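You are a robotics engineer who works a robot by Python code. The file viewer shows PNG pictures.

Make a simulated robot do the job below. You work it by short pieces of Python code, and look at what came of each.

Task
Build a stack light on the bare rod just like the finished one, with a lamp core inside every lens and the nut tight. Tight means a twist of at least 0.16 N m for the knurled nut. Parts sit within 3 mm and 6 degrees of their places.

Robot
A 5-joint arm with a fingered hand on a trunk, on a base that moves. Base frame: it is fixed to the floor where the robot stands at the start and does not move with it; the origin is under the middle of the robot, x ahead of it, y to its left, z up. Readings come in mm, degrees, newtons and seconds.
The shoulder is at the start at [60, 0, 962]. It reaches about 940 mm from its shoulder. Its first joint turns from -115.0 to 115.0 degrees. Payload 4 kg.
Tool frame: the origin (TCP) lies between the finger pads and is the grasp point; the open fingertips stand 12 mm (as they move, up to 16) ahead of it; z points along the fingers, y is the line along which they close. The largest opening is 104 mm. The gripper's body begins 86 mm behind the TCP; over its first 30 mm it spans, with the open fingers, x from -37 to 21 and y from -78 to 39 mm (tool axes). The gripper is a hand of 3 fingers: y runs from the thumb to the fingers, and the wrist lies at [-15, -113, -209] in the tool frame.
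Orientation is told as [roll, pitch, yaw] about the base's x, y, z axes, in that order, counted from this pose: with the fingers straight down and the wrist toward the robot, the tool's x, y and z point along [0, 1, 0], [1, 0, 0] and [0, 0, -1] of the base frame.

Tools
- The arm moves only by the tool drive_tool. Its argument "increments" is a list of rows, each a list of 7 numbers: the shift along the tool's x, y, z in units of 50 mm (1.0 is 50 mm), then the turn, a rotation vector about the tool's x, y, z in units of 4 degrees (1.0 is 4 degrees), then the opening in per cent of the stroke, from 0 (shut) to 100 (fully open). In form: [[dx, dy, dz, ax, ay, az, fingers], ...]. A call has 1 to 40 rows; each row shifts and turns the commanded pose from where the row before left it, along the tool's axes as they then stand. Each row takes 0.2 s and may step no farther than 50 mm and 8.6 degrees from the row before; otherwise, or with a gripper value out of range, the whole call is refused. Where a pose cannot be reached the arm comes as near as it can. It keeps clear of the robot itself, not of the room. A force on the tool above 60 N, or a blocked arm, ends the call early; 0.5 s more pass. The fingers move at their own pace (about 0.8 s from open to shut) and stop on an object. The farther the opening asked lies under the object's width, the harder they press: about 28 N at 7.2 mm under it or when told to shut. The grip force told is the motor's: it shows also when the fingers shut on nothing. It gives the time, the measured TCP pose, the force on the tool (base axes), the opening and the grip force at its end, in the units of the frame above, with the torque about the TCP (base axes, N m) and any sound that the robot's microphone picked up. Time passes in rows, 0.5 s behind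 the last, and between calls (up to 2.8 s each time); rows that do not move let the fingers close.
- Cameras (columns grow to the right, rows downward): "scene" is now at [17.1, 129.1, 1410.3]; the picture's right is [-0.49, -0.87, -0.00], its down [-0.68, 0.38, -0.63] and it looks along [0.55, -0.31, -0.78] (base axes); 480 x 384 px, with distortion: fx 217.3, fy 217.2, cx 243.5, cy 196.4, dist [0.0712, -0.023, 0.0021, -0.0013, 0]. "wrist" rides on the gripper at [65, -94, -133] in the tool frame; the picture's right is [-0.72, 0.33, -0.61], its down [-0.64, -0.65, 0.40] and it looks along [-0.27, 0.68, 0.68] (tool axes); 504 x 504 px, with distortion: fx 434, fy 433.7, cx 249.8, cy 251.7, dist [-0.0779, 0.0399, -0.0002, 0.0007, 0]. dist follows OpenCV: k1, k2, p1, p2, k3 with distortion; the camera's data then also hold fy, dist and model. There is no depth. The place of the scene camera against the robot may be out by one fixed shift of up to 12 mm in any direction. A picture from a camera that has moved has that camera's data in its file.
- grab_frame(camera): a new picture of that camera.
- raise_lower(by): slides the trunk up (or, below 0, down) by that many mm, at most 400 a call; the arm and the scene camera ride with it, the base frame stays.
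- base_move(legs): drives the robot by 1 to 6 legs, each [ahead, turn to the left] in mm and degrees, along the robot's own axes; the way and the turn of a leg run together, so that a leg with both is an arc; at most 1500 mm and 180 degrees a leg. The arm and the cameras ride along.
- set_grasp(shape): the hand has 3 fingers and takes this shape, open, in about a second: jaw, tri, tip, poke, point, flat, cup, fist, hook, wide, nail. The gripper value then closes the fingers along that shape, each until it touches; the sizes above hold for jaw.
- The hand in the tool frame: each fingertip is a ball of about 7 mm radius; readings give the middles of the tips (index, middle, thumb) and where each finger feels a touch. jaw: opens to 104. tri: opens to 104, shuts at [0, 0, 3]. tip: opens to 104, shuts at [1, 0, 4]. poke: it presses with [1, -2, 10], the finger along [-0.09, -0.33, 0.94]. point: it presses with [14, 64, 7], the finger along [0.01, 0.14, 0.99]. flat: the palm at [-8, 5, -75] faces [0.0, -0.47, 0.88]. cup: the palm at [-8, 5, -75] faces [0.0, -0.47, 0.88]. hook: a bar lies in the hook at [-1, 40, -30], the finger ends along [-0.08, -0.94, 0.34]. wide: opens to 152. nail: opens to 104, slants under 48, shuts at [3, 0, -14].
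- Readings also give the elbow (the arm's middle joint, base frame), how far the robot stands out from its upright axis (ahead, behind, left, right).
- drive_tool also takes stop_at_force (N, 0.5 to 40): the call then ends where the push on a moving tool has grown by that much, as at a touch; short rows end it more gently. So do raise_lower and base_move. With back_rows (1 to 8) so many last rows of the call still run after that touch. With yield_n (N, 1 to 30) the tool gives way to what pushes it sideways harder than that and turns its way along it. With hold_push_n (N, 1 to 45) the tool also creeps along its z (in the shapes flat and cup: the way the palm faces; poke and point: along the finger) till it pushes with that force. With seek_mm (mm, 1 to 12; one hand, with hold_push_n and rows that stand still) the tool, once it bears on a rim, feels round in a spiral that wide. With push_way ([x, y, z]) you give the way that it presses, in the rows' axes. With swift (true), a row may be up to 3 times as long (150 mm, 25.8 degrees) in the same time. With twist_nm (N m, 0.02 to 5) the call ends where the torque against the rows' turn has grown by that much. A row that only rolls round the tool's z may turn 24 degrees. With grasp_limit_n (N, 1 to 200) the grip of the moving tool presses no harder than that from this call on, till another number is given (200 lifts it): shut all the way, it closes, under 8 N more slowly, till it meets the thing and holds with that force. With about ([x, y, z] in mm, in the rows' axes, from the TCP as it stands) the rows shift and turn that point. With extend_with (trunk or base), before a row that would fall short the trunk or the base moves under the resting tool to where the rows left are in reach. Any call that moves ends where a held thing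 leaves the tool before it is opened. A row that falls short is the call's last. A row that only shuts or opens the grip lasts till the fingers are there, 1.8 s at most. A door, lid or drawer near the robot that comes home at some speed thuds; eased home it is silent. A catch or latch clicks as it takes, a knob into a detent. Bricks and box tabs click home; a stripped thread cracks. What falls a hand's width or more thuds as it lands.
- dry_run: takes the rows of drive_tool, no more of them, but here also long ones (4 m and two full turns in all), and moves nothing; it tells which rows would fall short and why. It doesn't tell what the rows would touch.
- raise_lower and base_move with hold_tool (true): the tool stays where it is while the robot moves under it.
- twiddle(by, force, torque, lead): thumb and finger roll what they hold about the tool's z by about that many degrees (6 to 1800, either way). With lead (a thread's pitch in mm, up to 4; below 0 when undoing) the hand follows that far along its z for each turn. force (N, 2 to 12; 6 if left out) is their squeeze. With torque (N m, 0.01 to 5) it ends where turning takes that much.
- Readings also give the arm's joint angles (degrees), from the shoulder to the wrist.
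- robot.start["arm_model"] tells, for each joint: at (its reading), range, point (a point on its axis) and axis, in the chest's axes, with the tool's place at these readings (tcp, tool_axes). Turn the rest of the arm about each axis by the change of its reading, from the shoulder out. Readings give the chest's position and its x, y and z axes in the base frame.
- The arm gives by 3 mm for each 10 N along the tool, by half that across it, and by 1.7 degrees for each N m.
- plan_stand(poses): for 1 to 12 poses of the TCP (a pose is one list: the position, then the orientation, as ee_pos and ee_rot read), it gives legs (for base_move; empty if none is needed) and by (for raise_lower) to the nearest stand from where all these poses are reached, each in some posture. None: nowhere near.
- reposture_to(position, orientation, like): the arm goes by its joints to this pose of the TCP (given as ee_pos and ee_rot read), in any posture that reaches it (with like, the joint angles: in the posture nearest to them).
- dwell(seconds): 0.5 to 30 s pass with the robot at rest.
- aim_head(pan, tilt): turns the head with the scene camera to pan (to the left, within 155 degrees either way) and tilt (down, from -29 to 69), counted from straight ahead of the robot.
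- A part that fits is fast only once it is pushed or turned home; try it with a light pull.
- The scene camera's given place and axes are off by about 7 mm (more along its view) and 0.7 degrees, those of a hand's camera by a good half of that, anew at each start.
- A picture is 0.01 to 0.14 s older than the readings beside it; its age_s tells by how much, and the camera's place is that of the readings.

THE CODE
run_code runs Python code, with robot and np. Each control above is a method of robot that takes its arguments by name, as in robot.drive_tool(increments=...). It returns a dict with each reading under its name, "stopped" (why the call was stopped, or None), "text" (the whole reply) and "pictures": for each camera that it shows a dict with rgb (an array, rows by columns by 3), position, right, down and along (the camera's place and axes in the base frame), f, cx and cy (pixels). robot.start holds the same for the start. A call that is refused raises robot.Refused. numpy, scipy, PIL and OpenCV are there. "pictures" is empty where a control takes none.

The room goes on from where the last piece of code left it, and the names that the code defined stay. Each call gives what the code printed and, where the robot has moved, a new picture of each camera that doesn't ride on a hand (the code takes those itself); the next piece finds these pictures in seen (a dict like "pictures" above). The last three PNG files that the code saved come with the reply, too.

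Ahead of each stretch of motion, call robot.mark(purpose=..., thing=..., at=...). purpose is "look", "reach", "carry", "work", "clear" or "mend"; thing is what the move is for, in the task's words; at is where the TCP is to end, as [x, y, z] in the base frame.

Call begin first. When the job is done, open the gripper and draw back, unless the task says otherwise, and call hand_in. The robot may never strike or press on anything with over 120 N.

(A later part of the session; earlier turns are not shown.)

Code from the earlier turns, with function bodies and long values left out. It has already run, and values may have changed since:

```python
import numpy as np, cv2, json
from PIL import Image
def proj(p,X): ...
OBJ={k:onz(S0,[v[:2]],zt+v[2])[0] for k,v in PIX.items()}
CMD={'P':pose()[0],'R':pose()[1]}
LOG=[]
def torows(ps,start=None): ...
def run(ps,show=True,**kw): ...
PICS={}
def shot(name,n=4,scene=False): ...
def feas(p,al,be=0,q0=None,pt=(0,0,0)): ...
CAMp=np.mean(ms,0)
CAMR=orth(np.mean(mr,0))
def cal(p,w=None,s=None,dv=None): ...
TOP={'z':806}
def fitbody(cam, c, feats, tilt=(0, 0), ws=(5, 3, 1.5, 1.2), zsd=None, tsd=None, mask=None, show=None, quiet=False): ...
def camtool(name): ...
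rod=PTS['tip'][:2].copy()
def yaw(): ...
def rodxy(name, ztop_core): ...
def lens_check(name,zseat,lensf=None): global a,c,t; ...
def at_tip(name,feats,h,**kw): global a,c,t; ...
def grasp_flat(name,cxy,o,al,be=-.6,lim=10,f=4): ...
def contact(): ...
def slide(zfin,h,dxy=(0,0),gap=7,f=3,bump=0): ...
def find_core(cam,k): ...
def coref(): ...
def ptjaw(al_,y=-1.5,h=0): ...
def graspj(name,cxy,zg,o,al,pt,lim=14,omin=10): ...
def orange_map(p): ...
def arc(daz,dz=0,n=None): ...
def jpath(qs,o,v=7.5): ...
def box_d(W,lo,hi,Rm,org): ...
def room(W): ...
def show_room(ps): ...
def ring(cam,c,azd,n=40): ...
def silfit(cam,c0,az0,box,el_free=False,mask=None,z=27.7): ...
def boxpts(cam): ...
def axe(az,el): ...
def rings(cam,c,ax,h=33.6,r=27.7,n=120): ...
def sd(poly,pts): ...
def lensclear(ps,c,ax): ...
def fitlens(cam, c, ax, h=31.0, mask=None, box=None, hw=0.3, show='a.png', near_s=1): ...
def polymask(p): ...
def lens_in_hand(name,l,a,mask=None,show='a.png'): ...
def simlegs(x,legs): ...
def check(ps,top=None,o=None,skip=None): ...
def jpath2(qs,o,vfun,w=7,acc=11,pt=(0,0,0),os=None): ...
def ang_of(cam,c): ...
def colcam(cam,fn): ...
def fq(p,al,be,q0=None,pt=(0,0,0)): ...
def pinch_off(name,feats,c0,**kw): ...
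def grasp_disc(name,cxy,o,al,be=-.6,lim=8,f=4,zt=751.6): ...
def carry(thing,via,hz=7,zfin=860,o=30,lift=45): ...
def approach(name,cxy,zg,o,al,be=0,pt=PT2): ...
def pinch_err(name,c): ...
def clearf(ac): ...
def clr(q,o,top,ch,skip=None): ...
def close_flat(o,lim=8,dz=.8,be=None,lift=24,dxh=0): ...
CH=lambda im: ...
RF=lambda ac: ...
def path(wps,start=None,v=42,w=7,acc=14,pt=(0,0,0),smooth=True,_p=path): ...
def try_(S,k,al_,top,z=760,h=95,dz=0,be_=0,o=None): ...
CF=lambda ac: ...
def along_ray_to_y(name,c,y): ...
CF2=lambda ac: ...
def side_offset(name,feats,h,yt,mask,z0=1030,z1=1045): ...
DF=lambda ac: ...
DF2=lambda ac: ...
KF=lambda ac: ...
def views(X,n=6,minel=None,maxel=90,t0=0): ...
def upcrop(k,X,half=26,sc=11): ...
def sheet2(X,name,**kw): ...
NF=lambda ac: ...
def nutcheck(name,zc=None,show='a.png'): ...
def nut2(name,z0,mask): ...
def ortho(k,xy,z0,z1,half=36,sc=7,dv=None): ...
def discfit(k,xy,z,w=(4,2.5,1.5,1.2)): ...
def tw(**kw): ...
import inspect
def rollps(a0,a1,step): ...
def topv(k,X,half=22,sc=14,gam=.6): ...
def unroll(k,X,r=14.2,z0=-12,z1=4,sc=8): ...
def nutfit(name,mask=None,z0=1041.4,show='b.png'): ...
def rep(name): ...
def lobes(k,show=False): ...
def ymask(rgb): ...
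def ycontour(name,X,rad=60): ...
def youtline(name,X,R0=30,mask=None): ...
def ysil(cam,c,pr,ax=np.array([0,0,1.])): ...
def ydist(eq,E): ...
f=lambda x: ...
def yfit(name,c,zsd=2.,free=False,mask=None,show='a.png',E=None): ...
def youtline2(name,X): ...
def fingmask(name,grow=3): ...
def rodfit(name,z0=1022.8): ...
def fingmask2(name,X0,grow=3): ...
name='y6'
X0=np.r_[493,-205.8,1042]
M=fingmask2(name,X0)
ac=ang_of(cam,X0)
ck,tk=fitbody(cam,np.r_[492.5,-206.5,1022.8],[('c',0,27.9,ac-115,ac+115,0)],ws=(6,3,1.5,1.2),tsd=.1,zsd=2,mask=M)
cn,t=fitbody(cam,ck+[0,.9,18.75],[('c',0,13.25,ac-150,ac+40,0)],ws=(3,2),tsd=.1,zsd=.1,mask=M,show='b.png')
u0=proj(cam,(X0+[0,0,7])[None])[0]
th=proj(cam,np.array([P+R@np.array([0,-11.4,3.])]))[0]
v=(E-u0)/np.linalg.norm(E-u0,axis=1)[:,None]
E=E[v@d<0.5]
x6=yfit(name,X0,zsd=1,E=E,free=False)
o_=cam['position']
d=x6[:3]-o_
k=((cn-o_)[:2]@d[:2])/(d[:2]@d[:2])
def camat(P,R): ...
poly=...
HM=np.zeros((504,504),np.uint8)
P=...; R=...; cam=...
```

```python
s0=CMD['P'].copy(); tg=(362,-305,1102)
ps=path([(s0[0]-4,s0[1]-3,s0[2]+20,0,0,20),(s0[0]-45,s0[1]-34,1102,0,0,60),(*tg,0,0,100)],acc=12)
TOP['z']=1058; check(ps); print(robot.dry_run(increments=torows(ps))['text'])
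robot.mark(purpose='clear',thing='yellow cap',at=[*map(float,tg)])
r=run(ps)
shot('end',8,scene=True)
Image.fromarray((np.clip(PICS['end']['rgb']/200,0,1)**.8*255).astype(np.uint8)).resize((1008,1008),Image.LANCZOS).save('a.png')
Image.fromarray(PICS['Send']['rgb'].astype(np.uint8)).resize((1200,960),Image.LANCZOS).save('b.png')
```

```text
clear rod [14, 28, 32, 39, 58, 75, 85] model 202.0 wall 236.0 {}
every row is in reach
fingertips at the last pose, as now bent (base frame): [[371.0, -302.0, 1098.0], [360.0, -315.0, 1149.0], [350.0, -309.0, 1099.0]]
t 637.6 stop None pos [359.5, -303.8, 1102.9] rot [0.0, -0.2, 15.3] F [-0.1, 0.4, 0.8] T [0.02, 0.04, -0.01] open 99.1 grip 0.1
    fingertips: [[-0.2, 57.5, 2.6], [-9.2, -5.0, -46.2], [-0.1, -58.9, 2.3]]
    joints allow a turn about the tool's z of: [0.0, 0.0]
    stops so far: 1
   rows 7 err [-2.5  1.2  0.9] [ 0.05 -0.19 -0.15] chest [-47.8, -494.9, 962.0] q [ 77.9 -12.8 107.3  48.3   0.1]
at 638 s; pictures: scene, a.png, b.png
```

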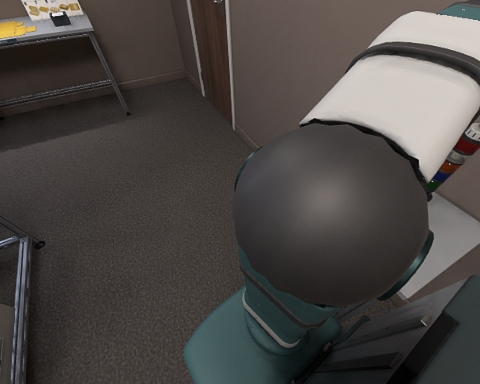

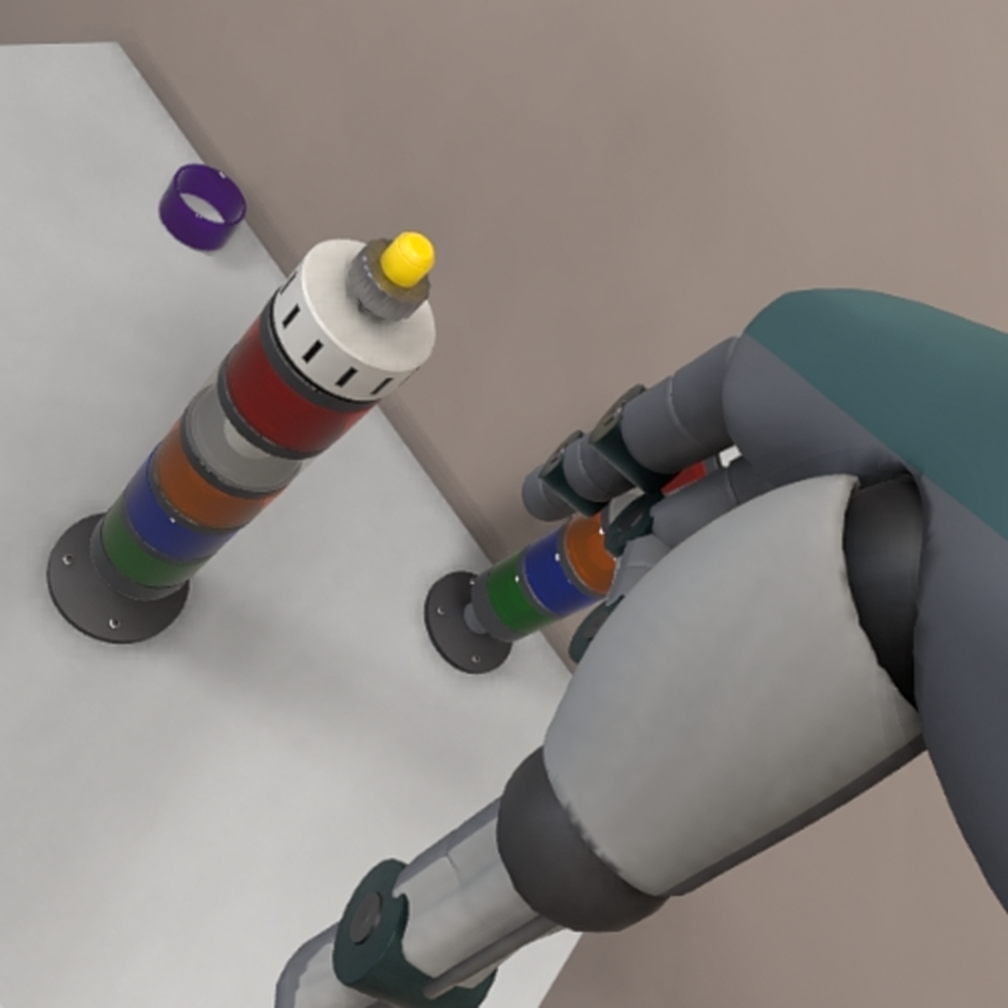

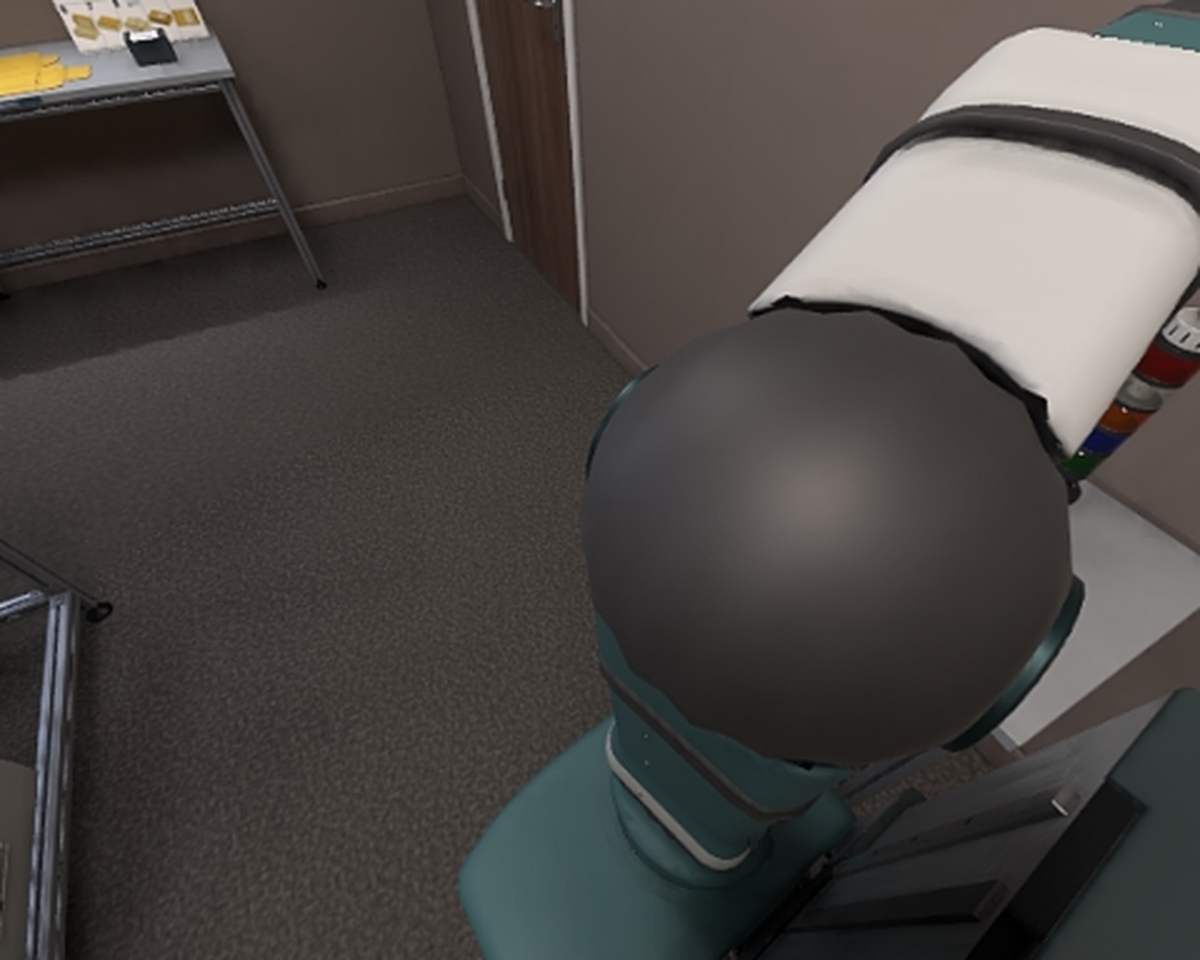

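```python
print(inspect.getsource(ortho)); print(list(PICS)[:60])
cam=cal(PICS['end']); ac=ang_of(cam,np.r_[rod,1040])
ck,tk=fitbody(cam,np.r_[493,-206.5,1022.8],[('c',0,27.9,ac-110,ac+110,0),('s',28,-16,-3,1,0),('s',28,-16,-3,-1,0)],ws=(5,3,1.5,1.2),tsd=.1,zsd=2,show='b.png')
xe=yfit('end',ck+[0,.9,19.2],zsd=.3,free=True,show='c.png'); print((xe[:3]-ck).round(1))
a=ortho('end',ck[:2],730,1070); print(type(a),getattr(a,'shape',None))
```

```text
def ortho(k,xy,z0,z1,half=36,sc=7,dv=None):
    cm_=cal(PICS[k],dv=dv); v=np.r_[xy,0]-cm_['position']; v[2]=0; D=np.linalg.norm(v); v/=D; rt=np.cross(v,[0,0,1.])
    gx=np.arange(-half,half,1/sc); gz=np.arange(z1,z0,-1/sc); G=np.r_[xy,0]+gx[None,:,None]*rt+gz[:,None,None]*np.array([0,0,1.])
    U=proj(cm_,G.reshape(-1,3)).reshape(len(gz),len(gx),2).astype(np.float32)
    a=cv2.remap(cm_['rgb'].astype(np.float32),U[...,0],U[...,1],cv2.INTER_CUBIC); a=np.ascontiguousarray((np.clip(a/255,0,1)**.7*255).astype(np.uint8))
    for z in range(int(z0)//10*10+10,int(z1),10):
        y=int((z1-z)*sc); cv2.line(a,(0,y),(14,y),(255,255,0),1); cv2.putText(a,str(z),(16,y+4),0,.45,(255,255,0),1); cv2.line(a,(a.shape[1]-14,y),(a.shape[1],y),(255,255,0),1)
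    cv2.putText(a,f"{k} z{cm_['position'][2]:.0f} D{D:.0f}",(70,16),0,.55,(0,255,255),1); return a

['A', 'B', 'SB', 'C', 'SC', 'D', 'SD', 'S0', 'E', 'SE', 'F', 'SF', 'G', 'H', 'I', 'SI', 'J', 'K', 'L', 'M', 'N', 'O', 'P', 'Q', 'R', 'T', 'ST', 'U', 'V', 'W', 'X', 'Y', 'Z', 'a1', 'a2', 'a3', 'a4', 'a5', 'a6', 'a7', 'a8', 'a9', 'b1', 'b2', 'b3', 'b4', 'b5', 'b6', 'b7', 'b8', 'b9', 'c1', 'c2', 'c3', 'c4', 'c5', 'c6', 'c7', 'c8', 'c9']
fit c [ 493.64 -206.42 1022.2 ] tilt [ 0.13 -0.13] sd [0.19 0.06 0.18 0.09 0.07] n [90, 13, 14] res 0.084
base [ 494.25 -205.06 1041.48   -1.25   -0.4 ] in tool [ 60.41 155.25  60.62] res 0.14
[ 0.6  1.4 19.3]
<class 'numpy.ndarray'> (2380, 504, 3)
at 638 s; pictures: b.png, c.png
```

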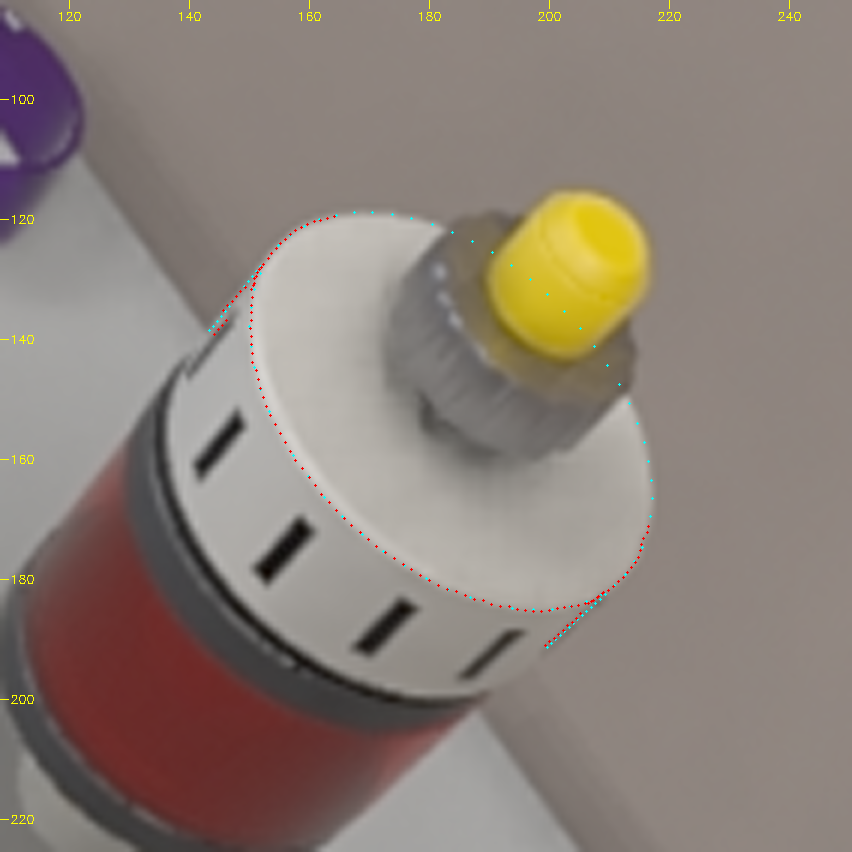

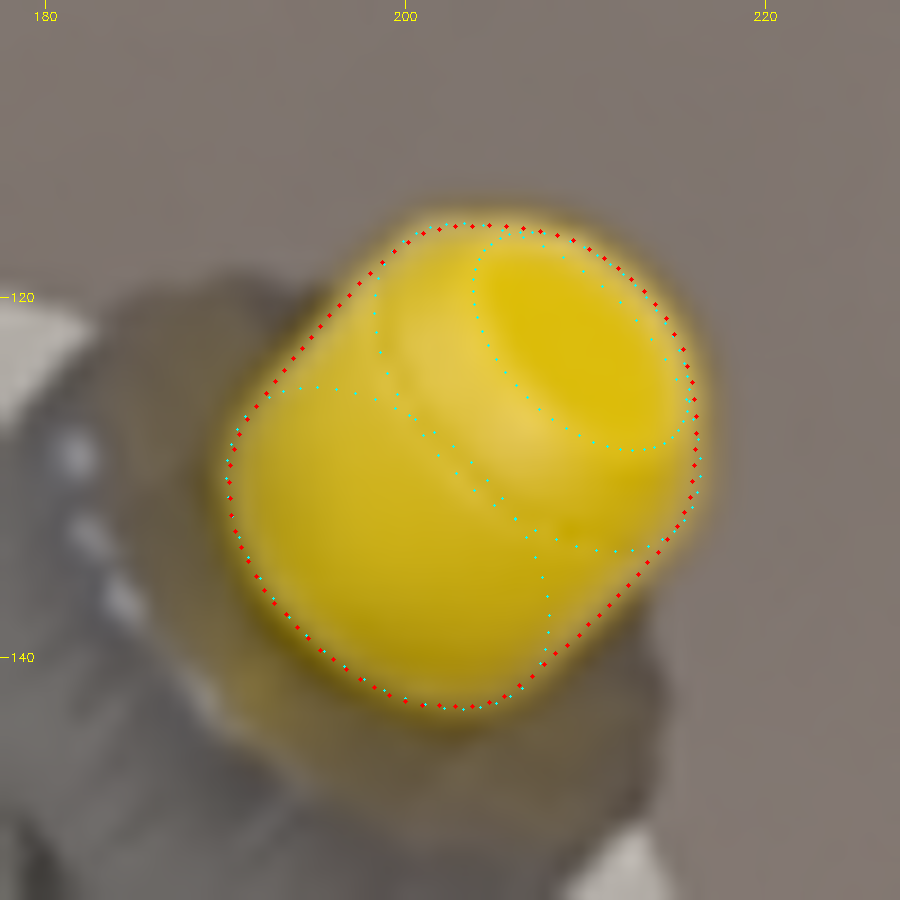

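```python
md=np.array(OBJ['model'][:2],float); cands=[]
for k,p in PICS.items():
    if p['rgb'].shape[0]!=504: continue
    cam=cal(p); X=np.array([[*md,z] for z in(900,960,1010,1058)]); 
    if ((X-cam['position'])@cam['along']).min()<50: continue
    U=proj(cam,X)
    if (U>8).all() and (U<496).all() and not HM[U[:,1].astype(int),U[:,0].astype(int)].any(): cands.append((round(float(np.linalg.norm(X[2]-cam['position']))),k,int(cam['position'][2])))
cands.sort(); print(cands[:10])
ims=[ortho('end',ck[:2]+[0,.5],740,1075,sc=3.2)]+[ortho(k,md,740,1075,sc=3.2) for _,k,_ in cands[:3]]
Image.fromarray(np.hstack(ims)).save('a.png')
```

```text
[(373, 'b9', 1186), (374, 'K', 1184), (376, 'a5', 1184), (376, 'f7', 1187), (376, 'g7', 1181), (377, 'h9', 1194), (380, 'Z', 1188), (383, 'A', 1264), (390, 'b8', 1215), (390, 'f6', 1214)]
at 638 s; pictures: a.png
```

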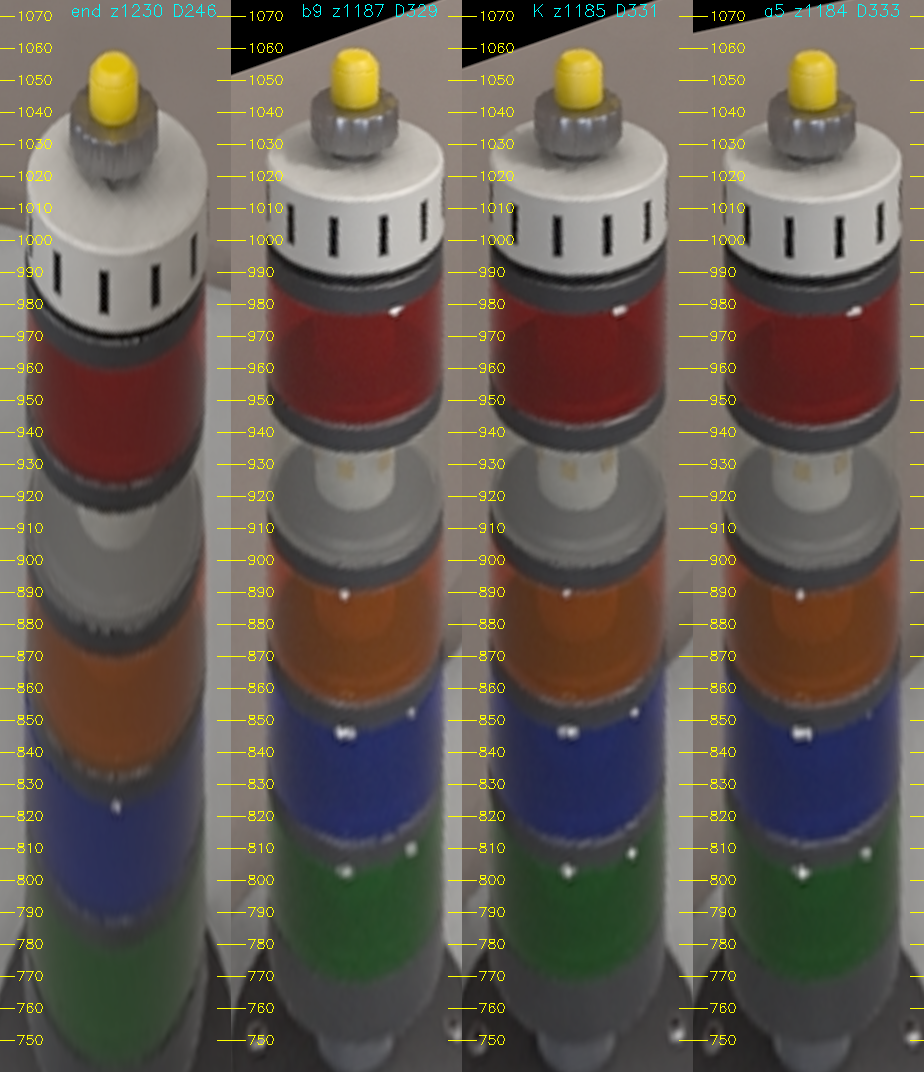

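Request:
hand_in()

```text
Handed in.
```

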